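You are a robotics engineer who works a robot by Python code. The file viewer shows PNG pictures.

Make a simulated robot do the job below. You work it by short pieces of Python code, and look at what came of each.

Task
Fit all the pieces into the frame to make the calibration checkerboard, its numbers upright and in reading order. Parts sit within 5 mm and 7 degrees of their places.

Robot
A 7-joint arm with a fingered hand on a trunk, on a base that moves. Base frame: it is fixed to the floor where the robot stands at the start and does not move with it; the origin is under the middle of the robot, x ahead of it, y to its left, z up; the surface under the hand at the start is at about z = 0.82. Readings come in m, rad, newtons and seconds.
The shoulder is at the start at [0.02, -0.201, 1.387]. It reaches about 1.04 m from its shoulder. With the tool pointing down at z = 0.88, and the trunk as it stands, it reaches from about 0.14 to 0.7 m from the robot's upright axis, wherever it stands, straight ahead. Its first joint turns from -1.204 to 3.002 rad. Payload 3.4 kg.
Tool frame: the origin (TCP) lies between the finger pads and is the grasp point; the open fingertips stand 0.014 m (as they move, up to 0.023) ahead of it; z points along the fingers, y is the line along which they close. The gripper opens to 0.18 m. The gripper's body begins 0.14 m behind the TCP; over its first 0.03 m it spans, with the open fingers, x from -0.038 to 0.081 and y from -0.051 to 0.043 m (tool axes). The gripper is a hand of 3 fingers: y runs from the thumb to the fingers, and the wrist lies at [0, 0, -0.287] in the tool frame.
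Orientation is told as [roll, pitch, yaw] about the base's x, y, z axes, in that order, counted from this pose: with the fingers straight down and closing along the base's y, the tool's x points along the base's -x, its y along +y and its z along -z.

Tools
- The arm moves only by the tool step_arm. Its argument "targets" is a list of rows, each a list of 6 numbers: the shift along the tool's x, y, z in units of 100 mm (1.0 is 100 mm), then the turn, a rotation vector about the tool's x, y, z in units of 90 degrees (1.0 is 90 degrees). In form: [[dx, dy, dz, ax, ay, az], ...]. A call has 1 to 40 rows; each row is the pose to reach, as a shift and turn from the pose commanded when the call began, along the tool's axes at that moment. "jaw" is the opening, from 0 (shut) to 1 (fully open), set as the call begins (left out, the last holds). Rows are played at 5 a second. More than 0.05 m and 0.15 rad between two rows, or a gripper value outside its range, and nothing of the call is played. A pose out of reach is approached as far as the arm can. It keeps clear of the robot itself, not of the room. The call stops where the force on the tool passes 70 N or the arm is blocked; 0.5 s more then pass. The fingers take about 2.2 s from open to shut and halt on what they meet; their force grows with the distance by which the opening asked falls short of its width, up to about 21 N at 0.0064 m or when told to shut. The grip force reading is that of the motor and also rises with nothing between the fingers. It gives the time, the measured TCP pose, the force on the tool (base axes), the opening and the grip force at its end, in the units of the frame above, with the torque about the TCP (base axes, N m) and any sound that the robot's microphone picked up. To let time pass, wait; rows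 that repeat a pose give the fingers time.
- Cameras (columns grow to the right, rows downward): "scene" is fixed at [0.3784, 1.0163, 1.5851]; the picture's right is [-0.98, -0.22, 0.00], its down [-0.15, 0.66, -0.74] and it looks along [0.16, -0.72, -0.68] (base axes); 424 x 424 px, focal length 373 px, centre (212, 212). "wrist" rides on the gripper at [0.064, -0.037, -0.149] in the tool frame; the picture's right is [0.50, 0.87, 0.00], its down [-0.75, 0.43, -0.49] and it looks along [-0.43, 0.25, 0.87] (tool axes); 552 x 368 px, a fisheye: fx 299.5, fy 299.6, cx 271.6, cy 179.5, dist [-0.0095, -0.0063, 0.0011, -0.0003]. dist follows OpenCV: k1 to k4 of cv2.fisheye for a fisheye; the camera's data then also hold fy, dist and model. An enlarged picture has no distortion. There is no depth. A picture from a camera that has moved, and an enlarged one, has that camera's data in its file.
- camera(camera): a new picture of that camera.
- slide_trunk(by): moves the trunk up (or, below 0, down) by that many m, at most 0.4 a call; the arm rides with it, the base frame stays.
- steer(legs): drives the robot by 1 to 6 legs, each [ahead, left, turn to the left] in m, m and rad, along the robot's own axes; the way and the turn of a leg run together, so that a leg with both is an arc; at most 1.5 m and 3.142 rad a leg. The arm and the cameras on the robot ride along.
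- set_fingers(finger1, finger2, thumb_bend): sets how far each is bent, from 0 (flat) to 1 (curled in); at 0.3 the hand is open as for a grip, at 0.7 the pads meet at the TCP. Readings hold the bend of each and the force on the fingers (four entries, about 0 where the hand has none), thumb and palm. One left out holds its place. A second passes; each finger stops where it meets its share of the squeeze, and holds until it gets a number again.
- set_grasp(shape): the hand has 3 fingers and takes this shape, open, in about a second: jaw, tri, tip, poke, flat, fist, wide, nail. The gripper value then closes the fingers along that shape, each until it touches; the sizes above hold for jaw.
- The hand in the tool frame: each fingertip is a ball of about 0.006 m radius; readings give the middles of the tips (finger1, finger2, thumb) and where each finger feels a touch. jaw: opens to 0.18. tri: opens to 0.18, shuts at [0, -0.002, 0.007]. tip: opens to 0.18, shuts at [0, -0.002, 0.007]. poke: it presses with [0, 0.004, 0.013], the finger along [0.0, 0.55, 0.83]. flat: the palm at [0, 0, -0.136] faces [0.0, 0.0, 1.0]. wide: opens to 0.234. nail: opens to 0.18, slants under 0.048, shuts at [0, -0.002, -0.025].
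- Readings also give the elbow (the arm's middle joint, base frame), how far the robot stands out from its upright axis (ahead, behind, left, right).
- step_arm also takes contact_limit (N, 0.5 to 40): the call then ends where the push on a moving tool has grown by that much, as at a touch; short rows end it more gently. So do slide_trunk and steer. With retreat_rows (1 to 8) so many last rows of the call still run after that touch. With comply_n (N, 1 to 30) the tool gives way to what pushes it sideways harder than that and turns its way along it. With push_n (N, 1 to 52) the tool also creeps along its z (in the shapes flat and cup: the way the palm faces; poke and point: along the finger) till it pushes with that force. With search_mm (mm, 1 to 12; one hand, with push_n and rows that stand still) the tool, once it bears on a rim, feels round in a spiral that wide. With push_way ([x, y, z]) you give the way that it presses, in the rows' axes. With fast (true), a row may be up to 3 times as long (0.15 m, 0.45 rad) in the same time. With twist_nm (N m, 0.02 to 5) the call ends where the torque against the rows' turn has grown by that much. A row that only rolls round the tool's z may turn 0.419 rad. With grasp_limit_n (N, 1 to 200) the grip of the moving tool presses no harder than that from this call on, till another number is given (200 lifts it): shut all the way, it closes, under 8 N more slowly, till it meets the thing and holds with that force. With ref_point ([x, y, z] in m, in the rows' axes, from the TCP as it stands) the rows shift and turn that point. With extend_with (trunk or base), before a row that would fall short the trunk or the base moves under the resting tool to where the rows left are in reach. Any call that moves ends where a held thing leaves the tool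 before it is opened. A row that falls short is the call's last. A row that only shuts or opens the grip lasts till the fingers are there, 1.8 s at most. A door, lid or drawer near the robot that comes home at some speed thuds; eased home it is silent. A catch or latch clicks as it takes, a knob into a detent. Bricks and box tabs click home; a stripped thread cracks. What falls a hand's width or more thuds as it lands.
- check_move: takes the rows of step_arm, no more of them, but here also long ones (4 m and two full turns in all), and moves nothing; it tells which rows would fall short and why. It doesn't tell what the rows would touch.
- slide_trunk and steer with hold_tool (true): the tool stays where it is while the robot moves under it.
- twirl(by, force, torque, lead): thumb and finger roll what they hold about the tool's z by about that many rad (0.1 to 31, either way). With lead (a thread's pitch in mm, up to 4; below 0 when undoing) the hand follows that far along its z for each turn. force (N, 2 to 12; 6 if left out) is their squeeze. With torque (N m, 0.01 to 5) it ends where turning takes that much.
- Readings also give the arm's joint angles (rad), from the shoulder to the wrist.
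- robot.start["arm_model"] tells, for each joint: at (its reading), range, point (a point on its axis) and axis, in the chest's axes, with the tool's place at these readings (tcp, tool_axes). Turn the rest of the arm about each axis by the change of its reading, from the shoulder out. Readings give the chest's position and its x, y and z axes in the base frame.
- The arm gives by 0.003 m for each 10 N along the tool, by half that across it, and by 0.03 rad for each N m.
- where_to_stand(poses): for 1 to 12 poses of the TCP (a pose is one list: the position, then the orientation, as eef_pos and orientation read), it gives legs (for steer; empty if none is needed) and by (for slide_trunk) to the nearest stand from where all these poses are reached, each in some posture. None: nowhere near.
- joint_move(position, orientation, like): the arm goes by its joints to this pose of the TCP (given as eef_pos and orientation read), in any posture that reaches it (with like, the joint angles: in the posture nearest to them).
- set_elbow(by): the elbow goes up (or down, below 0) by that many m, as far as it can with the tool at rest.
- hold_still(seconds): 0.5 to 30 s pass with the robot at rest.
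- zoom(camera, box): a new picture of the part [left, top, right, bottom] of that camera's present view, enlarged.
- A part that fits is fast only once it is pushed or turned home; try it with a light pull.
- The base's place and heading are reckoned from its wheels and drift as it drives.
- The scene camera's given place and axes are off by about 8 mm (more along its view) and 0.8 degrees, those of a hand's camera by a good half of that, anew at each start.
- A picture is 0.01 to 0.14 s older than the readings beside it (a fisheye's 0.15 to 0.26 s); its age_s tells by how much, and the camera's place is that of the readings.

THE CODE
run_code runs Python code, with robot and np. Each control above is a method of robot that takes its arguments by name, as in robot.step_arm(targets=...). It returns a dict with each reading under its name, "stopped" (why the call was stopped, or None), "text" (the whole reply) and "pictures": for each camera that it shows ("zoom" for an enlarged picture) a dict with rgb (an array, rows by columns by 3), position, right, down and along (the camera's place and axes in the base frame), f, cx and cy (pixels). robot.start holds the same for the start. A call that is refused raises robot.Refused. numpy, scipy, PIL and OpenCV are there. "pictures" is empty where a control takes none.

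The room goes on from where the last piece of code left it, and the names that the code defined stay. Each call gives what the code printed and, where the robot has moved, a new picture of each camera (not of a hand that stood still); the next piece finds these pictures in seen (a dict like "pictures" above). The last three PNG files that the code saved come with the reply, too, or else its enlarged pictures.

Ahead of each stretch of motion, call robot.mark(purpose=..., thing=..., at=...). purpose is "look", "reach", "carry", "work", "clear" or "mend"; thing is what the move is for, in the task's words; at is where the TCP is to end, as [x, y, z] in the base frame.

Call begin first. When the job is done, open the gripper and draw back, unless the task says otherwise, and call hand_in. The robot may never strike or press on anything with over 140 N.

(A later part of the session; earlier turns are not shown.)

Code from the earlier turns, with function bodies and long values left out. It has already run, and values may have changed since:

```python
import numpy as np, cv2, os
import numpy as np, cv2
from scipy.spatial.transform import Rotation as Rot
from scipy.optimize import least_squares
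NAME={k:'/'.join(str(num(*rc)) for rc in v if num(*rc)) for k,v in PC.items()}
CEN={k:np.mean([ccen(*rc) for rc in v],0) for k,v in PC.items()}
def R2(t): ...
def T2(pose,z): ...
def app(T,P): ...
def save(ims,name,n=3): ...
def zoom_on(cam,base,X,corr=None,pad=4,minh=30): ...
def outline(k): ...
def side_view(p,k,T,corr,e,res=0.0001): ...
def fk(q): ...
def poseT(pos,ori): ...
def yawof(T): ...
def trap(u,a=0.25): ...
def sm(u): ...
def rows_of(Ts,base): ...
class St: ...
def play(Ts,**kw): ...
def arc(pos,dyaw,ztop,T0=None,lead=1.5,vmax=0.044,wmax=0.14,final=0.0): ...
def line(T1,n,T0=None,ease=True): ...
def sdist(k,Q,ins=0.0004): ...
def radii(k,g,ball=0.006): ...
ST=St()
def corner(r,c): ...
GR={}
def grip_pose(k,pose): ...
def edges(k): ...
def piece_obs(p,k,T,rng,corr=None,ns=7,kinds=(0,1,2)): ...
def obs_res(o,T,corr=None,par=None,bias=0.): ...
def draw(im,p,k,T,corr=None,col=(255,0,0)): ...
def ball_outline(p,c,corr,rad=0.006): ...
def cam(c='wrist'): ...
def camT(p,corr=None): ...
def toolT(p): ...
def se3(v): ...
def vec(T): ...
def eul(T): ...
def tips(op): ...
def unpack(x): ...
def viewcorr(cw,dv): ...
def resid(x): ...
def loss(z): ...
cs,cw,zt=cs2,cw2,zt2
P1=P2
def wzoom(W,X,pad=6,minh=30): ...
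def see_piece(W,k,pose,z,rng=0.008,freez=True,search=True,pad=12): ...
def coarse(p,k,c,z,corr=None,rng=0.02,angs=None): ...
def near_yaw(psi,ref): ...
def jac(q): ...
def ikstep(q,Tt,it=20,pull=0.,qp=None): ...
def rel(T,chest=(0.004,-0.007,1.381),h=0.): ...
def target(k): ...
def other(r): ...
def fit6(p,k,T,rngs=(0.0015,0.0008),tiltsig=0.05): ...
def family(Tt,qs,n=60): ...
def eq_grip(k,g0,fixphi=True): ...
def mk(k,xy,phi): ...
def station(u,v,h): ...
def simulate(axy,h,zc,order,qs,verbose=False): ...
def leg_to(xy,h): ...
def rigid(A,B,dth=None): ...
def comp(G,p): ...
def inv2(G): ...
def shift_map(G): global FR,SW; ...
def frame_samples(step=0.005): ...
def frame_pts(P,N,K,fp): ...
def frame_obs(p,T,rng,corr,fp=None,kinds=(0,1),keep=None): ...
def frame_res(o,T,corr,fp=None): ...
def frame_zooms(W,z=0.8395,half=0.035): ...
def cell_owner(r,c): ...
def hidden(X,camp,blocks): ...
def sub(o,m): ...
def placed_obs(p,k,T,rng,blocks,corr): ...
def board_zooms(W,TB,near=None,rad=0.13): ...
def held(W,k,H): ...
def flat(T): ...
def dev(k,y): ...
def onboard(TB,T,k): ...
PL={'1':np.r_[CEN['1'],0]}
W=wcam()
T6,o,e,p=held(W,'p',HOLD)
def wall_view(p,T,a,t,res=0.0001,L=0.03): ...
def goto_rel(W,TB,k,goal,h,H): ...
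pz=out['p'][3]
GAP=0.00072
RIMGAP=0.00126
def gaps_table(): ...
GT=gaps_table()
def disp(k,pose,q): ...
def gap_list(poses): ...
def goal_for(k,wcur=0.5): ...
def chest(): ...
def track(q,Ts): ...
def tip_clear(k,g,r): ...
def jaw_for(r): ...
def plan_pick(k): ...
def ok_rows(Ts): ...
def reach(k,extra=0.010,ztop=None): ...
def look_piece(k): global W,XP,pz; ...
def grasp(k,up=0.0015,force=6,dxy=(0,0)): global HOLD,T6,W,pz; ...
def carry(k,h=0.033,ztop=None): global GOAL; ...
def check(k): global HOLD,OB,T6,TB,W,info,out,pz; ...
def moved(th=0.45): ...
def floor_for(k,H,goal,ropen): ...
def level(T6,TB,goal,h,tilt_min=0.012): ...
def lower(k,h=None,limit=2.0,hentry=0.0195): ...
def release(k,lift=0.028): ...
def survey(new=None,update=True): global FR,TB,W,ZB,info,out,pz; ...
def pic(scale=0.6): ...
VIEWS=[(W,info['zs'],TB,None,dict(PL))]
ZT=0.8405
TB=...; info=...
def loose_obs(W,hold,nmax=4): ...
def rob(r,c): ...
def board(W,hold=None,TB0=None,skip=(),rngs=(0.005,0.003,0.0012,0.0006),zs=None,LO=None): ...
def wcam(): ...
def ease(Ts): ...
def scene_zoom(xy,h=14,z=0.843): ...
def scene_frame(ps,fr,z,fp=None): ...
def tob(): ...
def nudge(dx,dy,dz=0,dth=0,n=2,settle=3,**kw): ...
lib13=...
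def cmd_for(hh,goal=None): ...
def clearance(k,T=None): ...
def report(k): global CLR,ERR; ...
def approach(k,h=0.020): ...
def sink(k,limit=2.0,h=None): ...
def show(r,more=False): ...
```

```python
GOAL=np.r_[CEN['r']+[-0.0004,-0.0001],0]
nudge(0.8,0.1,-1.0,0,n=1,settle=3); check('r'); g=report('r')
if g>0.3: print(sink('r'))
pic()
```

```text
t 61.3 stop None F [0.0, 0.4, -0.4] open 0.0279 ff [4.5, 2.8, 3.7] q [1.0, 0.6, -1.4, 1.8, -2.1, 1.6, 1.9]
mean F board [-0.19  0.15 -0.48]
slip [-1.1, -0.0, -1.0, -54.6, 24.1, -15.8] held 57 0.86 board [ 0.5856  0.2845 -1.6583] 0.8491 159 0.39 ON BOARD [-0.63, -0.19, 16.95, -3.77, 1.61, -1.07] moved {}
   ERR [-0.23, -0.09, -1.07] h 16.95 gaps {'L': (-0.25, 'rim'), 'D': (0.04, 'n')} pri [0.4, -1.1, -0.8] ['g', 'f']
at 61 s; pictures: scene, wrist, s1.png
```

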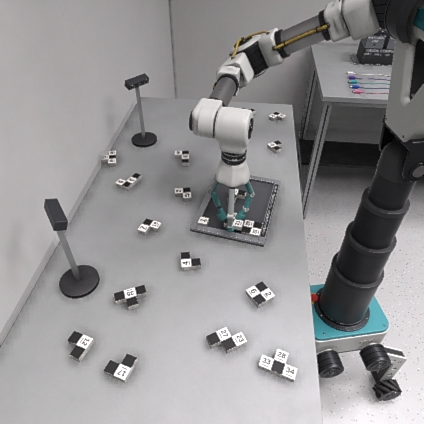

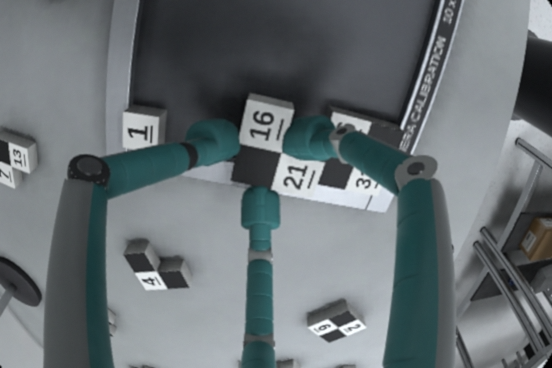

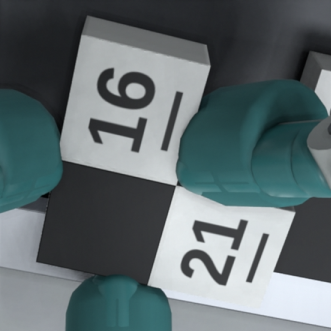

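```python
Wp,zsp,TBp,(kk,T6p),_=VIEWS[-2]; Hp=np.linalg.inv(Wp['tool'])@T6p
im=draw(pz['rgb'].copy(),pz,'r',W['tool']@Hp,cw,(0,255,0)); im=draw(im,pz,'r',T6,cw)
o=piece_obs(pz,'r',T6,0.0015,cw,ns=9)
for u in o['uv']: cv2.circle(im,tuple(np.round(u).astype(int).tolist()),2,(0,0,255),-1)
save([cv2.resize(im,None,fx=1.6,fy=1.6,interpolation=cv2.INTER_CUBIC),scene_zoom(T6[:2,3],16,0.855)['rgb']],'s1.png')
print(ST.r['fingertips'],ST.r['touch'])
```

```text
[[0.0175, 0.0097, 0.007], [-0.0177, 0.0104, 0.0074], [-0.0004, -0.0191, 0.0076]] [[0.0153, 0.0077, 0.0065], [-0.0147, 0.0085, 0.0072], [0.001, -0.0151, 0.0072]]
at 61 s; pictures: s1.png
```

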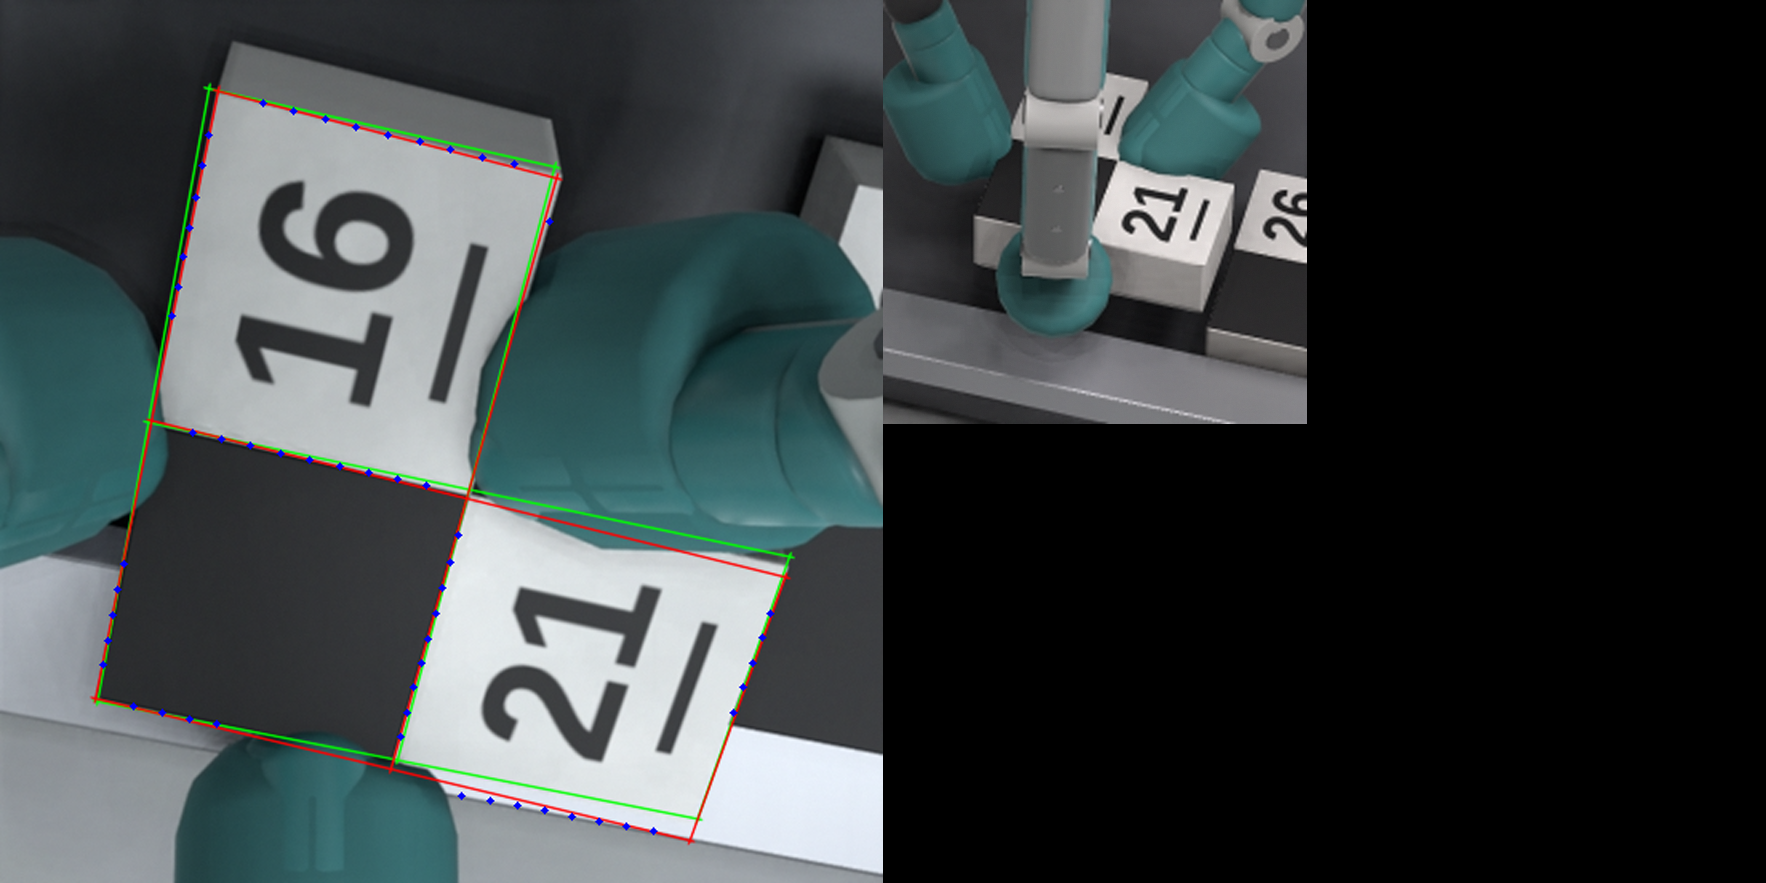

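```python
lib14=r'''
def fit6(p,k,T,rngs=None,tiltsig=0.05):
    best=None
    for sched in((0.0007,0.0005),(0.0015,0.0008,0.0005),(0.003,0.0015,0.0007,0.0005)):
        v=np.zeros(6); s=None
        for rng in sched:
            o=piece_obs(p,k,T@se3(v),rng,cw,ns=9)
            if len(o['P'])<12: s=None; break
            for c in(max(rng*1500,1.),0.4):
                s=least_squares(lambda y:np.r_[rob(obs_res(o,T@se3(y),cw,bias=0.27),c),y[3:5]/tiltsig*0.4],v,x_scale=[1e-3,1e-3,2e-3,.03,.03,.03]); v=s.x
        if s is None: continue
        r=obs_res(o,T@se3(v),cw,bias=0.27); sc=np.sum(np.exp(-(r/0.5)**2))
        if best is None or sc>best[0]+0.5: best=(sc,T@se3(v),o,float(np.median(np.abs(r))*1.48))
    if best is None: return T,o,9.
    return best[1:]
def held(W,k,H):
    T=W['tool']@H; p=wzoom(W,app(T,outline(k)),pad=8); T6,o,e=fit6(p,k,T); return T6,o,e,p
'''
open('lib14.py','w').write(lib14); exec(lib14)
HOLD=Hp; VIEWS.pop(); check('r'); g=report('r'); tob()
if g>0.3: print(sink('r')); tob()
pic()
```

```text
slip [-0.4, -0.1, -0.2, -0.1, -11.3, -17.3] held 52 0.1 board [ 0.5856  0.2845 -1.6583] 0.8491 163 0.38 ON BOARD [-0.02, -0.25, 17.7, -0.63, -0.39, -1.09] moved {}
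   ERR [0.38, -0.15, -1.09] h 17.7 gaps {'L': (0.78, 'rim'), 'D': (0.63, 'n')} pri [0.4, -1.1, -0.8] ['g', 'f']
tool on board [ 14.62 -89.7   19.08] [-1.0000e-02 -2.3000e-01  1.6215e+02] [ 0.4 -1.1 -0.8] ['g', 'f']
sink to 2.7 t 62.9 stop None F [0.3, 0.9, -0.6] open 0.0279 ff [4.6, 2.8, 3.8] q [0.9, 0.5, -1.2, 1.8, -2.1, 1.6, 1.9]
slip [0.5, -0.0, 0.1, -1.2, 6.6, 23.4] held 53 0.11 board [ 0.5851  0.2839 -1.6597] 0.8487 181 0.37 ON BOARD [-0.04, 0.1, 3.22, -0.78, -0.03, 0.23] moved {}
   ERR [0.36, 0.2, 0.23] h 3.22 gaps {'L': (1.15, 'rim'), 'D': (0.92, 'n')} pri [0.5, -1.5, -0.5] ['g', 'f']
True
tool on board [ 14.13 -89.29   4.44] [ 5.0000e-02 -1.7000e-01  1.6214e+02] [ 0.5 -1.5 -0.5] ['g', 'f']
at 63 s; pictures: scene, wrist, s1.png
```

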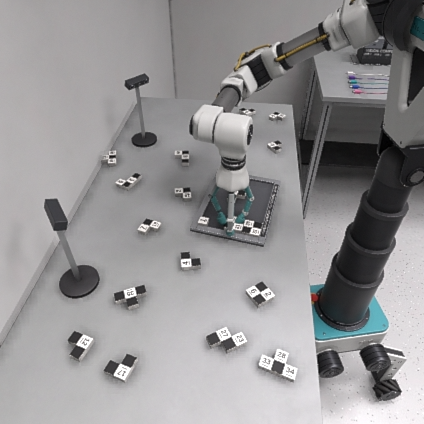

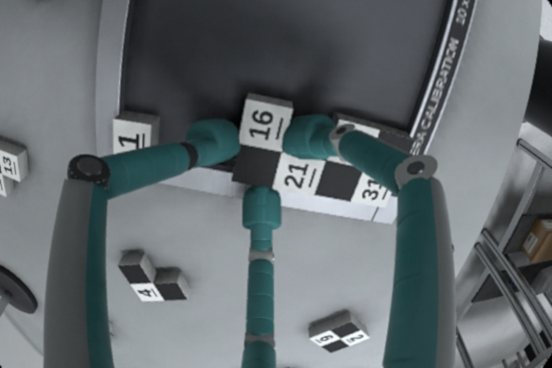

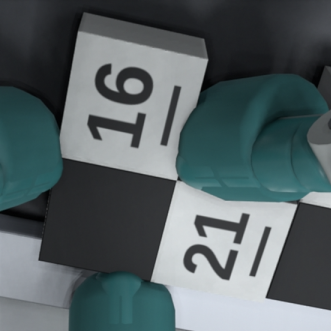

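```python
print(ST.r['text'])
print(release('r')); print(info['pr'].round(1),info['LO'],ST.r['trunk travel left (down, up)'],ST.r['joint angles']); pic()
```

```text
time_s: 62.9
eef_pos: [0.4948, 0.2762, 0.8531]
orientation: [0.0, -0.003, 1.171]
ft_force: [0.3, 0.9, -0.6]
moment: [0.01, 0.01, -0.02]
opening: 0.0279
grip_force: 4.3
shape: jaw
bend: [0.64, 0.64, 0.64]
finger forces: [4.6, 2.8, 0.0, 0.0, 3.8, 0.0]
fingertips: [[0.0183, 0.0104, 0.0074], [-0.0174, 0.0116, 0.007], [-0.0004, -0.0191, 0.0076]]
touch: [[0.0147, 0.0088, 0.0073], [-0.0132, 0.0091, 0.0072], [0.0018, -0.0153, 0.0074]]
joint angles: [0.897, 0.536, -1.236, 1.766, -2.143, 1.63, 1.852]
elbow: [0.4887, -0.0799, 1.1386]
trunk travel left (down, up): [-0.454, 0.089]
robot x, y, heading: [0.0832, 0.1713, 0.338]
stands out: [0.53, 0.287, 0.261, 0.452]
chest position: [0.0888, 0.1707, 1.3482]
chest axes: [[0.9428, 0.3332, -0.007], [-0.3332, 0.9429, 0.0033], [0.0077, -0.0008, 1.0]]
t 65.5 stop None F [0.1, -0.3, -0.6] open 0.0408 ff [0.0, 0.0, 0.1] q [0.9, 0.5, -1.2, 1.8, -2.1, 1.7, 1.9]
board [ 0.5853  0.2835 -1.6596] 0.8487 162 0.28 moved {'1': [-0.0, 0.62, 0.24], 'r': [0.21, 0.04, -0.75]}
RESTS r [0.21, 0.04, -0.75] 6D [0.12, 0.03, -0.22, 0.01, 0.52, -0.75] 63 0.07
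True
[-0.1 -0.9 -1.6] ['g', 'f'] [-0.454, 0.089] [0.927, 0.538, -1.213, 1.799, -2.112, 1.679, 1.871]
at 65 s; pictures: scene, wrist, s1.png
```

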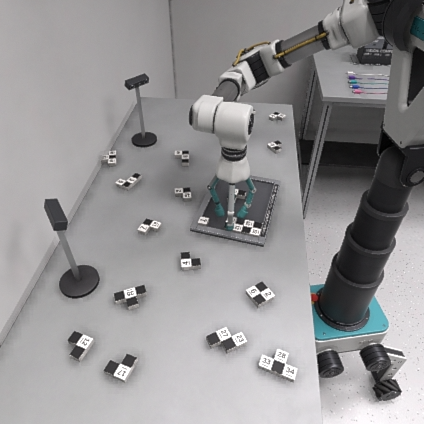

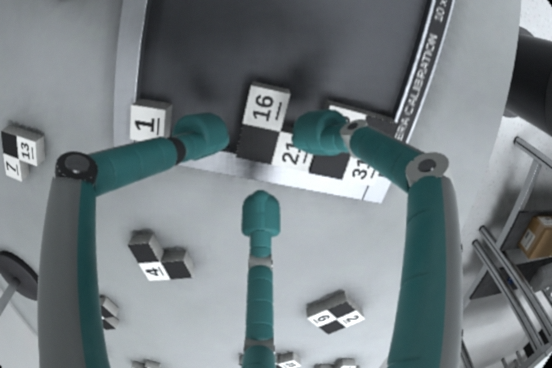

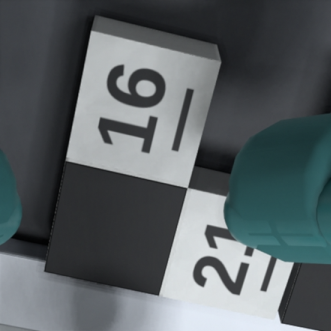

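```python
PL['1']=np.r_[CEN['1']+[0.0,0.0005],0.002]
l10=open('lib10.py').read()
l10=l10.replace("def goal_for(k,wcur=0.5)","def goal_for(k,wcur=1.3)").replace("r=play([ST.cmd.copy()],jaw=0.0,grasp_limit_n=force); show(r)","r=play([ST.cmd.copy()]*3,jaw=jaw_for(radii(k,GR[k]).mean()-squeeze),grasp_limit_n=force); show(r); print('grip',r['grip_force'])").replace("def grasp(k,up=0.0015,force=6,dxy=(0,0))","def grasp(k,up=0.003,force=200,dxy=(0,0),squeeze=0.003)")
open('lib10.py','w').write(l10)
def reload():
    for n in (10,12,13,14): exec(open(f'lib{n}.py').read(),globals())
    for n in range(15,30):
        if os.path.exists(f'lib{n}.py'): exec(open(f'lib{n}.py').read(),globals())
reload()
if reach('m'): print(grasp('m'))
pic()
```

```text
reach 22/32 turn 90 then -102 margins [1.99, 0.95, 1.27, 0.42, 0.75, 0.31, 0.84] tip clear 0.1109
t 69.5 stop None F [-0.3, 0.5, -0.1] open 0.0553 ff [0.0, 0.0, 0.1] q [0.8, 1.4, -1.3, 1.9, -1.8, 1.2, -0.4]
seen [-1.1  2. ] -0.01 z 0.8394 81 0.21
t 72.7 stop None F [0.3, 0.0, 1.8] open 0.031 ff [1.9, 1.9, 0.6] q [0.8, 1.4, -1.3, 1.9, -1.8, 1.1, -0.4]
grip 3.2
grip off [-2.5  0.6] top below TCP 3.9 tilt 7.8 65 0.05
False
at 73 s; pictures: scene, wrist, s1.png
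```

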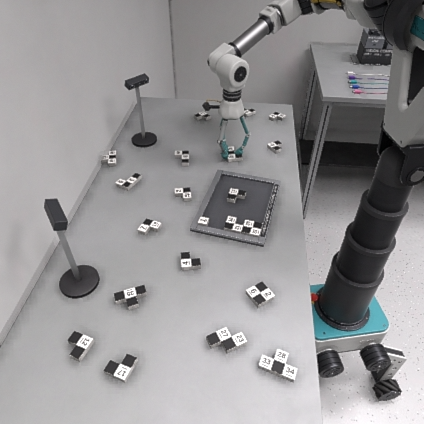

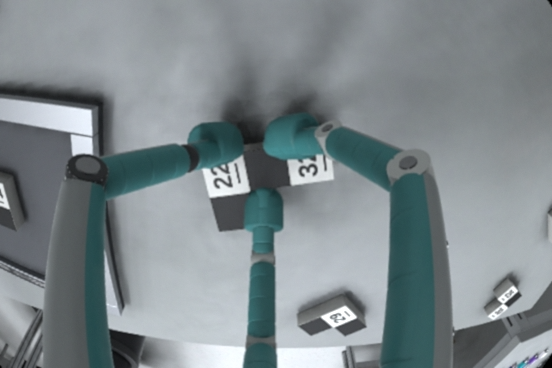

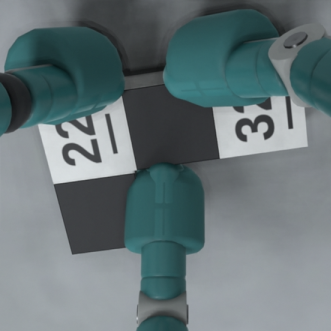

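```python
print(ST.r['fingertips'],ST.r.get('touch'),ST.r['bend'],ST.r['moment'],ST.r['eef_pos'],ST.cmd[:3,3],XP)
Hi=np.linalg.inv(HOLD); print('tips in piece',((app(Hi,ST.r['fingertips'])+np.r_[CEN['m'],0])*1e3).round(1)); print('touch',((app(Hi,ST.r['touch'])+np.r_[CEN['m'],0])*1e3).round(1))
print(np.degrees(Rot.from_matrix(T2(XP,0)[:3,:3].T@T6[:3,:3]).as_rotvec()).round(1),T6[:3,3])
save([draw(pz['rgb'].copy(),pz,'m',T6,cw),scene_zoom(T6[:2,3],16,0.84)['rgb']],'s1.png')
```

```text
[[0.0171, 0.0059, 0.0059], [-0.02, 0.0129, 0.007], [-0.0005, -0.0206, 0.0069]] [[0.0136, 0.0081, 0.0081], [-0.0164, 0.0101, 0.0083], [-0.0051, -0.0173, 0.0084]] [0.66, 0.62, 0.63] [0.01, 0.0, 0.06] [0.5583, -0.0883, 0.8432] [ 0.55793694 -0.08738416  0.84238399] [ 0.54537859 -0.08567751  0.12426168  0.83938399]
tips in piece [[  76.2 -149.4   -0.7]
 [  43.6 -131.1   -6.4]
 [  79.6 -117.7   -1.1]]
touch [[  72.4 -148.8   -3.4]
 [  48.3 -131.2   -7. ]
 [  74.2 -117.3   -3.4]]
[-0.7  7.8  9.6] [ 0.54740764 -0.08774962  0.83986016]
at 73 s; pictures: s1.png
```

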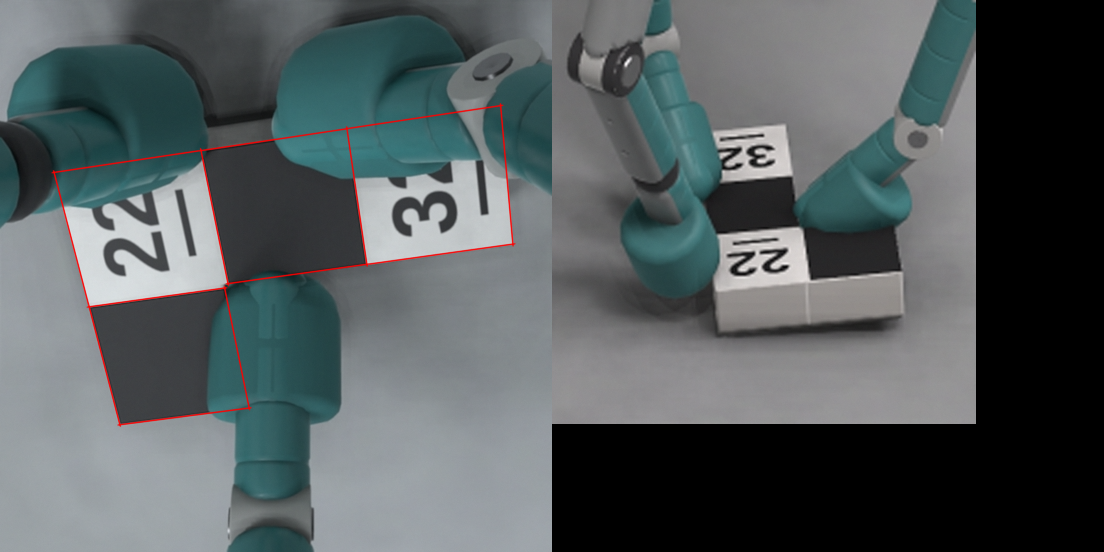

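```python
l10=open('lib10.py').read()
l10=l10.replace("r=play([ST.cmd.copy()]*3,jaw=jaw_for(radii(k,GR[k]).mean()-squeeze),grasp_limit_n=force); show(r); print('grip',r['grip_force'])","r=play([ST.cmd.copy()],jaw=0.0,grasp_limit_n=force); show(r)").replace("up=0.003,force=200","up=0.0025,force=7")
open('lib10.py','w').write(l10); reload()
def notch_grip(k,r,c,ang): d=np.array([np.cos(np.radians(ang)),np.sin(np.radians(ang))]); return np.r_[corner(r,c)-d*0.0138-CEN[k],np.radians(ang)]
GR['m']=notch_grip('m',5,2,225); GR['j']=notch_grip('j',1,5,225); GR['l']=notch_grip('l',1,9,225)
print([radii(k,GR[k]) for k in 'mjl'])
P1['m']=flat(T6); k='m'
xa,dy,d,m=plan_pick(k); ST.turn=d; print(np.degrees([dy,d]),m.round(2))
robot.mark(purpose='mend',thing='piece 22/32',at=[*map(float,xa),0.843])
Tup=ST.cmd.copy(); Tup[2,3]+=0.022
Ts=[ST.cmd.copy()]*2+line(Tup,2)+arc([*xa,ZT+0.024],dy,Tup[2,3],Tup); ok_rows(Ts)
r=play(ease(Ts),jaw=jaw_for(0.0315)); show(r)
W=wcam(); pz=wzoom(W,app(T2(P1[k],ZT),outline(k)),pad=12); ps_,mx=coarse(pz,k,P1[k],ZT,cw,rng=0.01,angs=np.degrees(P1[k][2])+np.arange(-14,8,1.5)); P1[k]=ps_
if look_piece('m'): print(grasp('m'))
pic()
```

```text
[array([0.0217, 0.0215, 0.0215]), array([0.0217, 0.0215, 0.0215]), array([0.0217, 0.0215, 0.0215])]
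[  54.55348546 -111.7626886 ] [1.94 1.05 1.29 0.45 0.74 0.29 1.68]
t 77.0 stop None F [0.3, -0.6, -0.2] open 0.0499 ff [0.0, 0.1, 0.1] q [0.8, 1.4, -1.2, 1.9, -1.8, 1.2, -1.2]
seen [-0.5 -0.1] -0.33 z 0.8396 87 0.25
t 80.0 stop None F [0.0, -0.4, 0.7] open 0.0288 ff [6.9, 7.0, 5.8] q [0.8, 1.4, -1.3, 1.9, -1.9, 1.1, -1.1]
grip off [-1.6 -1.8] top below TCP 1.9 tilt 0.2 92 0.12
True
at 80 s; pictures: scene, wrist, s1.png
```

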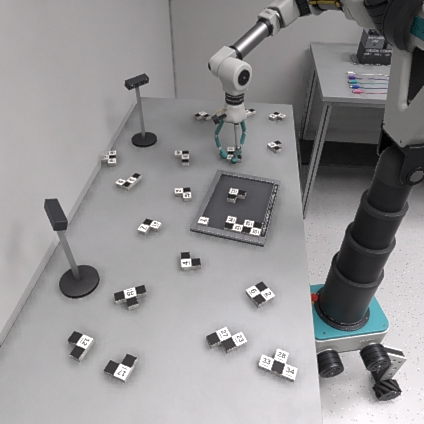

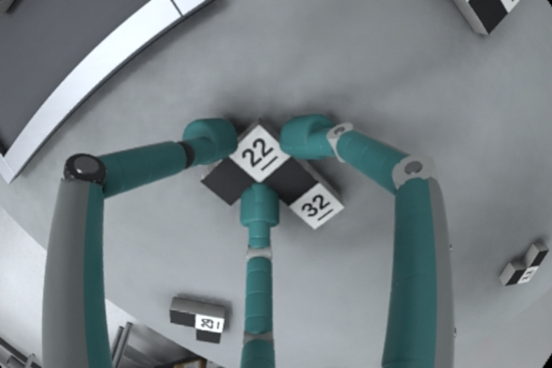

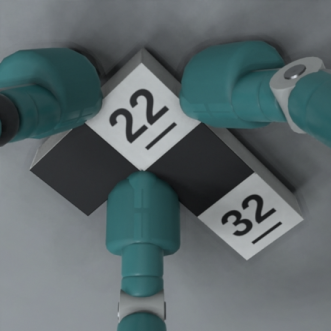

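```python
def place(k):
    if not carry(k): return 'carry check'
    report(k)
    if not approach(k): return 'approach check'
    return finish(k)
def finish(k):
    if not sink(k): return 'sink check'
    return 'done' if release(k) else 'release check'
print(place('m')); pic()
```

```text
goal [-0.06 -0.32 -0.3 ] least gap 0.31
t 84.5 stop None F [-0.6, 0.6, -0.9] open 0.0287 ff [7.0, 8.2, 4.7] q [0.9, 0.6, -1.2, 2.0, -2.1, 1.7, 1.3]
slip [0.0, -0.9, -0.5, 36.7, 1.2, -1.4] held 81 0.07 board [ 0.5859  0.2841 -1.6578] 0.8487 179 0.55 ON BOARD [1.5, 0.47, 32.41, 2.26, 0.22, -0.3] moved {}
   ERR [1.56, 0.79, 0.0] h 32.41 gaps {'U': (-0.59, 'r'), 'L': (2.19, 'r'), 'D': (2.11, 'n')} pri [0.7, -0.5, -0.5] ['g', 'f']
t 85.8 stop None F [0.7, 0.1, -0.3] open 0.0281 ff [6.9, 8.1, 4.5] q [0.9, 0.6, -1.2, 1.9, -2.1, 1.7, 1.3]
slip [-0.0, -0.0, -0.0, 0.2, -0.3, 0.2] held 83 0.07 board [ 0.586   0.2849 -1.6574] 0.8485 190 0.47 ON BOARD [0.59, -0.32, 19.94, 0.15, -0.09, -0.29] moved {}
   ERR [0.65, 0.0, 0.01] h 19.94 gaps {'U': (0.64, 'r'), 'L': (1.34, 'r'), 'D': (0.87, 'n')} pri [0.4, -0.9, -1.1] ['g', 'f']
sink to 12.6 t 86.9 stop None F [-0.5, -0.4, -0.9] open 0.0274 ff [6.8, 8.1, 4.3] q [0.8, 0.6, -1.2, 1.9, -2.1, 1.7, 1.3]
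slip [-0.0, 0.0, 0.1, -18.4, -2.3, -1.3] held 81 0.15 board [ 0.5858  0.2847 -1.6569] 0.8478 206 0.42 ON BOARD [0.34, -0.2, 13.28, -0.9, -0.2, -0.42] moved {}
   ERR [0.4, 0.12, -0.12] h 13.28 gaps {'U': (0.73, 'r'), 'L': (1.19, 'r'), 'D': (0.74, 'rim')} pri [0.2, -1.2, 0.4] ['g', 'f']
t 89.4 stop None F [-0.4, 0.5, 0.6] open 0.0411 ff [0.0, 0.0, 0.1] q [0.9, 0.6, -1.2, 2.0, -2.1, 1.7, 1.3]
board [ 0.5858  0.2837 -1.66  ] 0.8495 196 0.62 moved {'m': [0.35, 0.76, 1.25]}
RESTS m [0.35, 0.76, 1.25] 6D [0.26, 0.65, -0.24, 0.18, 0.45, 1.23] 87 0.16
done
at 89 s; pictures: scene, wrist, s1.png
```

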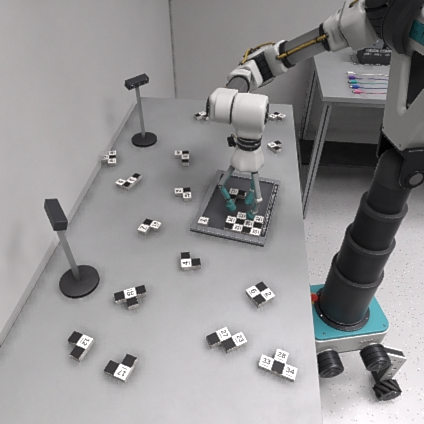

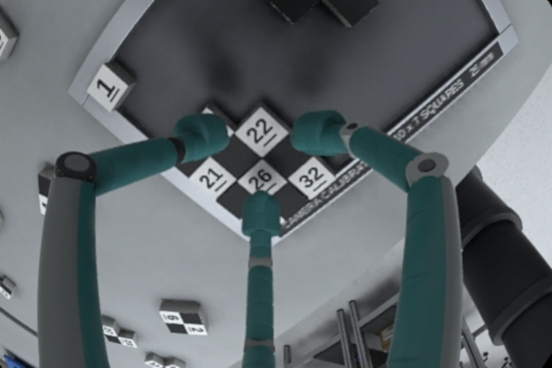

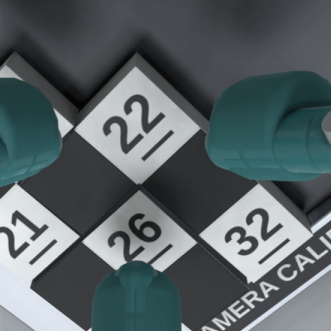

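```python
def do(k,**kw):
    if not reach(k,**kw): return 'reach check'
    if not grasp(k): return 'grasp check'
    return place(k)
print(do('t')); pic()
```

```text
reach 11 turn 85 then -145 margins [1.92, 0.95, 1.41, 0.49, 0.75, 0.27, 0.76] tip clear 0.1119
t 94.8 stop None F [0.0, -0.3, -0.5] open 0.0515 ff [0.0, 0.0, 0.0] q [0.7, 1.4, -1.0, 0.9, -1.5, 1.2, -1.8]
seen [-1.6  1.8] 0.12 z 0.8395 65 0.16
t 97.4 stop None F [-0.3, 1.1, 0.4] open 0.0301 ff [4.8, 4.9, 5.3] q [0.8, 1.3, -1.1, 0.9, -1.5, 1.2, -1.8]
grip off [-0.3  1.5] top below TCP 3.1 tilt 0.4 62 0.08
goal [-0.34  0.38  0.08] least gap 0.28
t 103.4 stop None F [1.2, -0.3, 0.4] open 0.0293 ff [4.8, 5.4, 7.8] q [0.9, 0.5, -1.1, 1.7, -2.1, 1.7, 2.2]
slip [0.5, 0.6, -0.1, 1.7, -3.8, 5.3] held 61 0.08 board [ 0.5831  0.2834 -1.6586] 0.847 198 0.1 ON BOARD [0.72, 5.55, 34.33, 0.67, -0.11, 0.44] moved {}
   ERR [1.06, 5.17, 0.36] h 34.33 gaps {'U': (-4.47, '1'), 'L': (1.79, 'rim'), 'D': (5.8, 'r')} pri [-0.3, -0.5, -0.3] ['i', 'g']
t 104.7 stop None F [-0.4, 0.3, 0.0] open 0.0292 ff [4.8, 5.3, 7.9] q [0.9, 0.5, -1.1, 1.7, -2.1, 1.7, 2.2]
slip [0.0, -0.0, 0.1, -0.5, 2.0, -0.2] held 58 0.05 board [ 0.584   0.2841 -1.6582] 0.8485 234 0.17 ON BOARD [0.47, -0.49, 18.71, 0.47, 0.01, -0.09] moved {}
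   ERR [0.81, -0.87, -0.17] h 18.71 gaps {'U': (1.56, '1'), 'L': (1.69, 'rim'), 'D': (-0.09, 'r')} pri [0.4, -0.8, -0.5] ['g']
approach check
at 105 s; pictures: scene, wrist, s1.png
```

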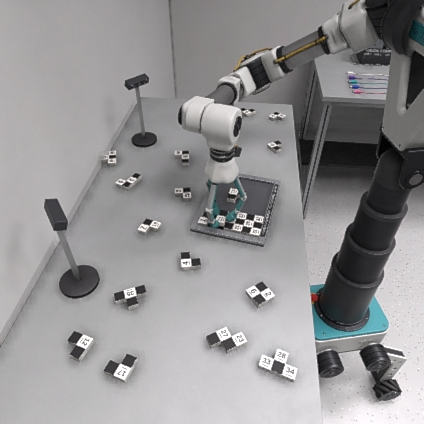

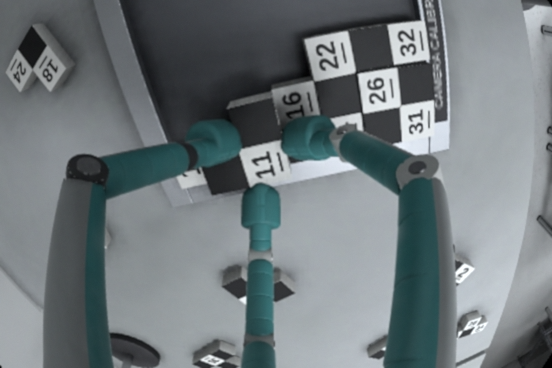

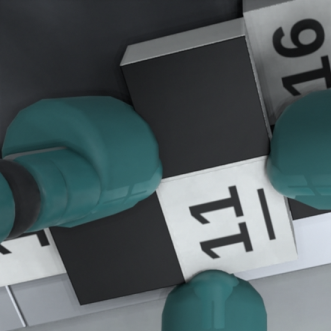

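```python
lib15=r'''
def aligned(k,g): return g>0.3 and np.abs(ERR[:2]).max()<0.8 and abs(ERR[2])<1.1
def align(k,tries=2):
    g=min([v[0] for v in CLR.values()]+[9])
    for i in range(tries):
        if aligned(k,g): return True
        if np.abs(ERR[:2]).max()>2.5 or OB[2]<17.8: return False
        T1=cmd_for(max(OB[2]*1e-3,0.0192)); robot.mark(purpose='carry',thing='piece '+NAME[k],at=[*map(float,T1[:3,3]-[0,0,0.008])])
        r=play([T1]*4); show(r)
        if not check(k): return False
        g=report(k)
    return aligned(k,g)
def remap(w=0.6):
    global FR,ZB
    c=np.array([0.125,-0.0875,0]); a=comp(FR,c); b=comp(flat(TB),c); FR=comp(a+(b-a)*[w,w,w*.5],-c); ZB+=(app(TB,c)[2]-ZB)*w*.5
def finish(k):
    if not sink(k): return 'sink check'
    ok=release(k); remap(); return 'done' if ok else 'release check'
def place(k):
    if not carry(k): return 'carry check'
    report(k); approach(k)
    if not align(k): return 'approach check'
    return finish(k)
def do(k,**kw):
    if not reach(k,**kw): return 'reach check'
    if not grasp(k): return 'grasp check'
    return place(k)
'''
open('lib15.py','w').write(lib15); reload()
FR=np.array([0.5852,0.2839,-1.6588])
if align('t'): print(finish('t'))
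pic()
```

```text
t 105.7 stop None F [0.6, -0.4, 0.6] open 0.0293 ff [5.0, 5.2, 8.2] q [0.9, 0.5, -1.1, 1.7, -2.1, 1.7, 2.2]
slip [0.0, -0.0, 0.0, -0.2, -0.4, 0.2] held 58 0.06 board [ 0.5846  0.2847 -1.657 ] 0.8491 197 0.15 ON BOARD [0.29, -0.27, 18.6, 0.45, 0.03, -0.08] moved {}
   ERR [0.63, -0.65, -0.16] h 18.6 gaps {'U': (1.35, '1'), 'L': (1.51, 'rim'), 'D': (0.12, 'r')} pri [0.2, -0.8, -1.2] ['g']
t 106.8 stop None F [-0.3, -1.0, -0.1] open 0.0299 ff [5.0, 5.6, 8.7] q [0.9, 0.5, -1.1, 1.7, -2.1, 1.7, 2.2]
slip [0.4, 0.1, 0.0, -0.3, 12.8, 17.1] held 56 0.1 board [ 0.5845  0.2845 -1.6579] 0.8484 194 0.23 ON BOARD [-0.21, 0.67, 19.95, 0.46, 0.8, 1.4] moved {}
   ERR [0.13, 0.29, 1.32] h 19.95 gaps {'U': (0.4, '1'), 'L': (0.18, 'rim'), 'D': (0.54, 'r')} pri [0.5, -0.9, -1.1] ['g']
at 107 s; pictures: scene, wrist, s1.png
```

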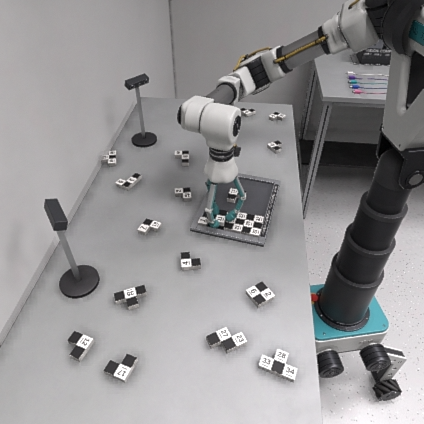

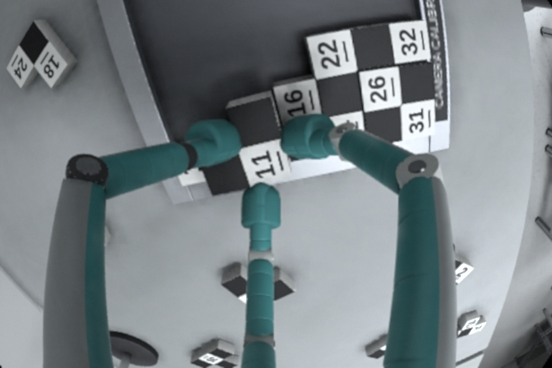

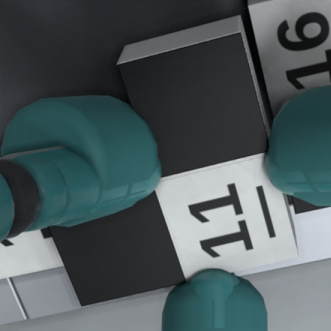

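```python
robot.mark(purpose='carry',thing='piece 11',at=[*map(float,ST.cmd[:3,3]-[0,0,0.008])])
nudge(0,0,0,-1.3,n=1,settle=1); check('t'); g=report('t')
if g>0.2: print(finish('t'))
pic()
```

```text
t 107.4 stop None F [0.8, -0.4, -0.1] open 0.0296 ff [5.0, 5.6, 8.8] q [0.9, 0.5, -1.1, 1.7, -2.1, 1.7, 2.2]
mean F board [ 0.33  0.83 -0.1 ]
slip [0.0, 0.2, -0.4, -2.9, -8.6, -10.9] held 56 0.07 board [ 0.5844  0.2838 -1.6686] 0.8484 193 0.14 ON BOARD [-0.28, 0.99, 19.57, 0.17, 0.34, 0.14] moved {}
   ERR [0.06, 0.61, 0.06] h 19.57 gaps {'U': (0.22, '1'), 'L': (0.84, 'rim'), 'D': (1.24, 'r')} pri [0.4, -0.6, -0.8] ['g', 'f']
sink to 10.3 t 108.6 stop None F [-0.3, -0.1, 0.7] open 0.0294 ff [5.1, 5.7, 8.6] q [0.9, 0.5, -1.1, 1.7, -2.2, 1.7, 2.2]
slip [0.0, -0.1, 0.3, 1.2, -1.4, 0.4] held 55 0.1 board [ 0.5843  0.2836 -1.659 ] 0.8476 202 0.21 ON BOARD [-0.89, 0.8, 11.27, 0.13, 0.26, -0.34] moved {}
   ERR [-0.55, 0.42, -0.42] h 11.27 gaps {'U': (0.25, '1'), 'L': (0.19, 'rim'), 'D': (1.06, 'r')} pri [0.2, -0.9, -0.5] ['g', 'f']
t 111.2 stop None F [0.6, 0.6, 0.1] open 0.0401 ff [0.0, 0.0, 0.0] q [0.9, 0.5, -1.1, 1.8, -2.1, 1.8, 2.2]
board [ 0.5841  0.2843 -1.6592] 0.8494 206 0.16 moved {'t': [0.14, -0.21, 0.45]}
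RESTS t [0.14, -0.21, 0.45] 6D [0.11, -0.23, -0.11, 0.56, -0.07, 0.3] 62 0.14
done
at 111 s; pictures: scene, wrist, s1.png
```

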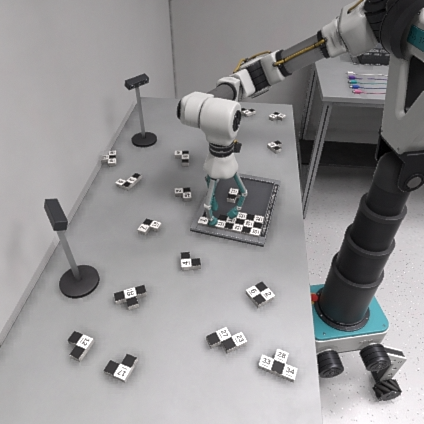

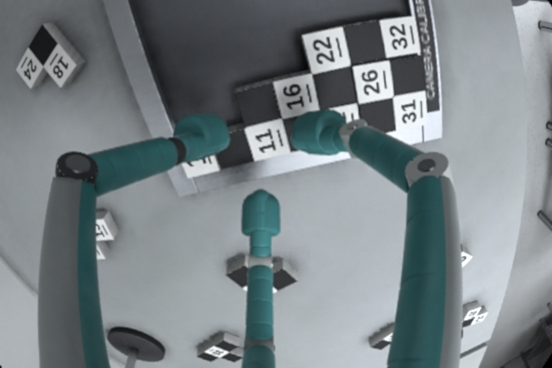

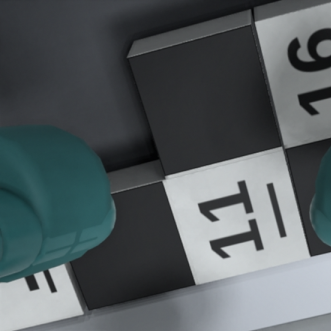

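```python
opts=[]
for a in range(4):
    GR['f']=np.r_[R2(a*np.pi/2)@[0,0.002],-np.pi/2+a*np.pi/2]; xa,dy,d,m=plan_pick('f'); opts.append((abs(dy),a)); print(a,np.degrees([dy,d]).round(),m.round(2))
a=min(opts)[1]; GR['f']=np.r_[R2(a*np.pi/2)@[0,0.002],-np.pi/2+a*np.pi/2]
print(do('f',extra=0.008)); pic()
```

```text
0 [ 94. 131.] [1.68 0.41 0.98 0.75 0.74 0.22 0.77]
1 [ 64. 131.] [1.72 0.41 1.04 0.75 0.71 0.22 0.77]
2 [ 34. 131.] [1.77 0.39 1.1  0.75 0.64 0.2  0.77]
3 [  4. 131.] [1.82 0.38 1.16 0.75 0.57 0.16 0.56]
reach 2/6 turn 4 then 131 margins [1.82, 0.38, 1.16, 0.75, 0.57, 0.16, 0.56] tip clear 0.0553
t 114.3 stop None F [-0.6, -0.4, 0.2] open 0.0731 ff [0.1, 0.0, 0.0] q [0.9, -0.0, -1.3, 1.5, -2.3, 1.8, 2.5]
seen [-1.6  0.4] -0.06 z 0.8393 84 0.38
t 117.1 stop None F [-0.5, -0.3, 0.3] open 0.0533 ff [5.6, 5.5, 5.9] q [0.9, -0.0, -1.3, 1.4, -2.3, 1.7, 2.4]
grip off [ 0.2 -1.5] top below TCP 1.8 tilt 0.3 88 0.08
goal [0.16 0.59 0.1 ] least gap 0.28
t 122.2 stop None F [-0.9, -0.4, -0.2] open 0.0521 ff [6.9, 7.2, 4.0] q [1.2, 0.7, -1.5, 1.7, -1.9, 1.5, -0.1]
slip [1.3, 0.0, -0.2, -0.5, -7.1, -0.7] held 91 0.13 board [ 0.5863  0.2858 -1.6589] 0.8476 354 0.32 ON BOARD [3.32, -1.11, 33.93, 0.38, -0.05, -0.17] moved {'1': [0.05, 0.97, 0.21]}
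   ERR [3.16, -1.7, -0.27] h 33.93 gaps {'U': (2.22, 'rim'), 'L': (3.87, 't'), 'D': (-0.33, 't')} pri [-1.6, -0.1, 0.2] ['i', 'g']
t 123.5 stop None F [-0.1, -0.4, -0.1] open 0.0521 ff [6.9, 7.2, 4.1] q [1.2, 0.7, -1.5, 1.7, -1.9, 1.5, -0.1]
slip [0.1, -0.1, -0.1, 0.8, 1.5, -3.0] held 86 0.09 board [ 0.5863  0.2862 -1.6561] 0.8476 364 0.52 ON BOARD [0.59, 0.47, 20.02, 0.27, 0.11, 0.0] moved {}
   ERR [0.43, -0.12, -0.1] h 20.02 gaps {'U': (0.73, 'rim'), 'L': (1.19, 't'), 'D': (1.24, 't')} pri [-1.3, 0.5, -0.1] ['i', 'g']
sink to 11.8 t 124.7 stop None F [-0.1, -0.3, -0.3] open 0.052 ff [7.0, 7.1, 3.5] q [1.1, 0.7, -1.4, 1.7, -2.0, 1.5, -0.1]
slip [0.1, -0.0, 0.0, 0.7, 1.1, 0.6] held 86 0.11 board [ 0.5861  0.2866 -1.6571] 0.8479 355 0.4 ON BOARD [1.06, 0.77, 11.41, 0.31, 0.2, 0.15] moved {'1': [-0.44, 1.01, 0.19]}
   ERR [0.9, 0.18, 0.05] h 11.41 gaps {'U': (0.36, 'rim'), 'L': (1.7, 't'), 'D': (1.54, 't')} pri [-1.3, -0.4, -1.0] ['i', 'g']
sink check
at 125 s; pictures: scene, wrist, s1.png
```

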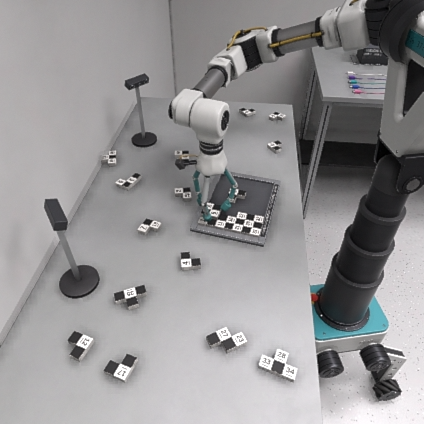

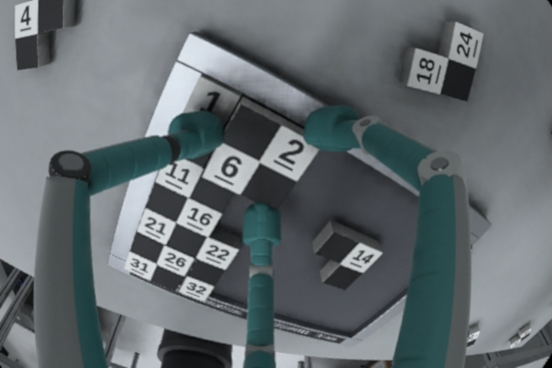

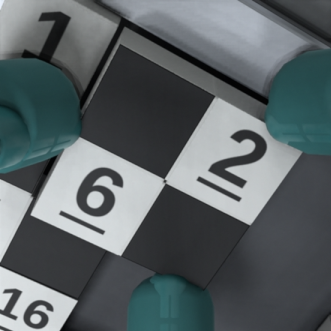

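```python
robot.mark(purpose='carry',thing='piece 2/6',at=[*map(float,ST.cmd[:3,3])])
nudge(-1.6,-0.5,0,0,n=1,settle=3); check('f'); g=report('f')
if CLR['U'][0]>0.3 and OB[0]<0.4: print(release('f')); remap()
pic()
```

```text
t 125.7 stop None F [-0.2, -0.2, -0.9] open 0.0507 ff [6.7, 7.3, 2.7] q [1.1, 0.7, -1.4, 1.7, -2.0, 1.5, -0.1]
mean F board [ 0.1   0.04 -0.16]
slip [0.3, 0.1, -0.0, -2.5, -1.3, -2.4] held 86 0.1 board [ 0.5859  0.2863 -1.6588] 0.848 365 0.37 ON BOARD [-0.48, 0.62, 11.3, 0.21, 0.06, -0.04] moved {'1': [-0.43, 1.07, 0.21]}
   ERR [-0.64, 0.03, -0.14] h 11.3 gaps {'U': (0.58, 'rim'), 'L': (0.11, 't'), 'D': (1.37, 't')} pri [-1.1, -0.7, -0.1] ['i', 'g']
t 128.3 stop None F [-0.5, 0.0, -0.3] open 0.0675 ff [0.0, 0.0, 0.1] q [1.1, 0.7, -1.4, 1.7, -1.9, 1.6, -0.1]
board [ 0.5863  0.2865 -1.6586] 0.8485 369 0.47 moved {'f': [1.26, 0.42, 0.29]}
RESTS f [1.26, 0.42, 0.29] 6D [1.19, 0.5, 0.26, -0.06, -0.09, 0.3] 99 0.12
True
at 128 s; pictures: scene, wrist, s1.png
```

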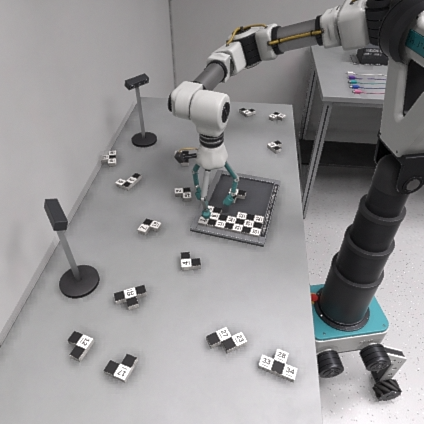

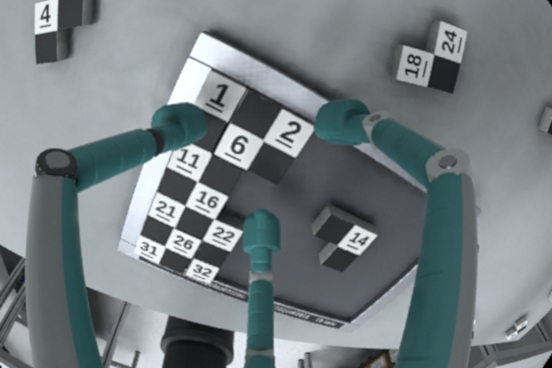

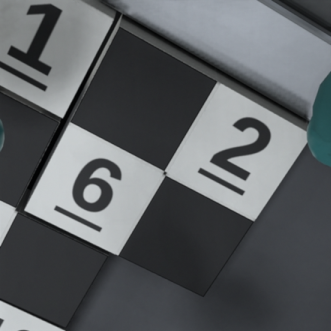

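```python
lib16=r'''
def on_board_pose(xy,h,yaw=None):
    """command pose with the TCP over the board point xy, h over the pieces' tops (from the last picture)"""
    return poseT(app(TB,[xy[0],xy[1],h]),[0,0,yawof(ST.cmd) if yaw is None else yaw])
def snug(k,d,at=None,r=0.009,push=2.5,purpose='work',lift=0.018,look=True,ztop=None,dyaw=0.):
    xy=PL[k][:2]+(GR[k][:2] if at is None else np.array(at)); T1=on_board_pose(xy,0.0143,yawof(ST.cmd)+dyaw); far=np.linalg.norm(T1[:2,3]-ST.cmd[:2,3])
    Ts=line(T1,4) if far<0.015 else arc(T1[:3,3],dyaw,max(ST.cmd[2,3],T1[2,3]+0.012) if ztop is None else ztop)
    ok_rows(Ts); robot.mark(purpose='reach',thing='piece '+NAME[k],at=[*map(float,T1[:3,3])])
    r_=play(Ts,jaw=jaw_for(r)); show(r_); z0=r_['eef_pos'][2]
    T2_=T1.copy(); T2_[:3,3]+=TB[:3,:3]@np.array([d[0],d[1],0])*1e-3
    robot.mark(purpose=purpose,thing='piece '+NAME[k],at=[*map(float,T2_[:3,3])])
    r_=play([T1]*3+line(T2_,3,T1,ease=False)+[T2_],push_n=push); show(r_); ST.cmd[2,3]=T1[2,3]+r_['eef_pos'][2]-z0-0.0005; print('sank',round((z0-r_['eef_pos'][2])*1e3,1),'F board',(TB[:3,:3].T@np.array(r_['ft_force'])).round(1))
    if not look: return
    Tup=ST.cmd.copy(); Tup[2,3]+=lift; robot.mark(purpose='clear',thing='piece '+NAME[k],at=[*map(float,Tup[:3,3])])
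    r_=play(ease(line(Tup,3)),jaw=jaw_for(0.0315)); show(r_); return survey(k)
'''
open('lib16.py','w').write(lib16); reload()
print(snug('f',(-3.5,2.0),at=(0,0),r=0.014)); print(info['pr'].round(1)); pic()
```

```text
t 129.8 stop None F [0.2, 0.0, -0.5] open 0.0162 ff [0.1, 0.0, 0.1] q [1.1, 0.7, -1.4, 1.7, -2.0, 1.5, -0.1]
t 131.5 stop None F [-0.2, -1.5, 3.5] open 0.0156 ff [0.0, 1.6, 1.7] q [1.1, 0.7, -1.4, 1.7, -2.0, 1.5, -0.1]
sank 3.2 F board [ 1.5 -0.1  3.5]
t 132.7 stop None F [0.1, -0.5, 0.4] open 0.051 ff [0.1, 0.0, 0.0] q [1.1, 0.7, -1.4, 1.7, -1.9, 1.5, -0.1]
board [ 0.5861  0.2857 -1.6575] 0.85 376 0.39 moved {}
RESTS f [0.87, 0.51, 0.08] 6D [0.72, 0.73, 0.61, -0.0, -0.11, 0.15] 94 0.1
True
[-1.8 -0.  -0.7]
at 133 s; pictures: scene, wrist, s1.png
```

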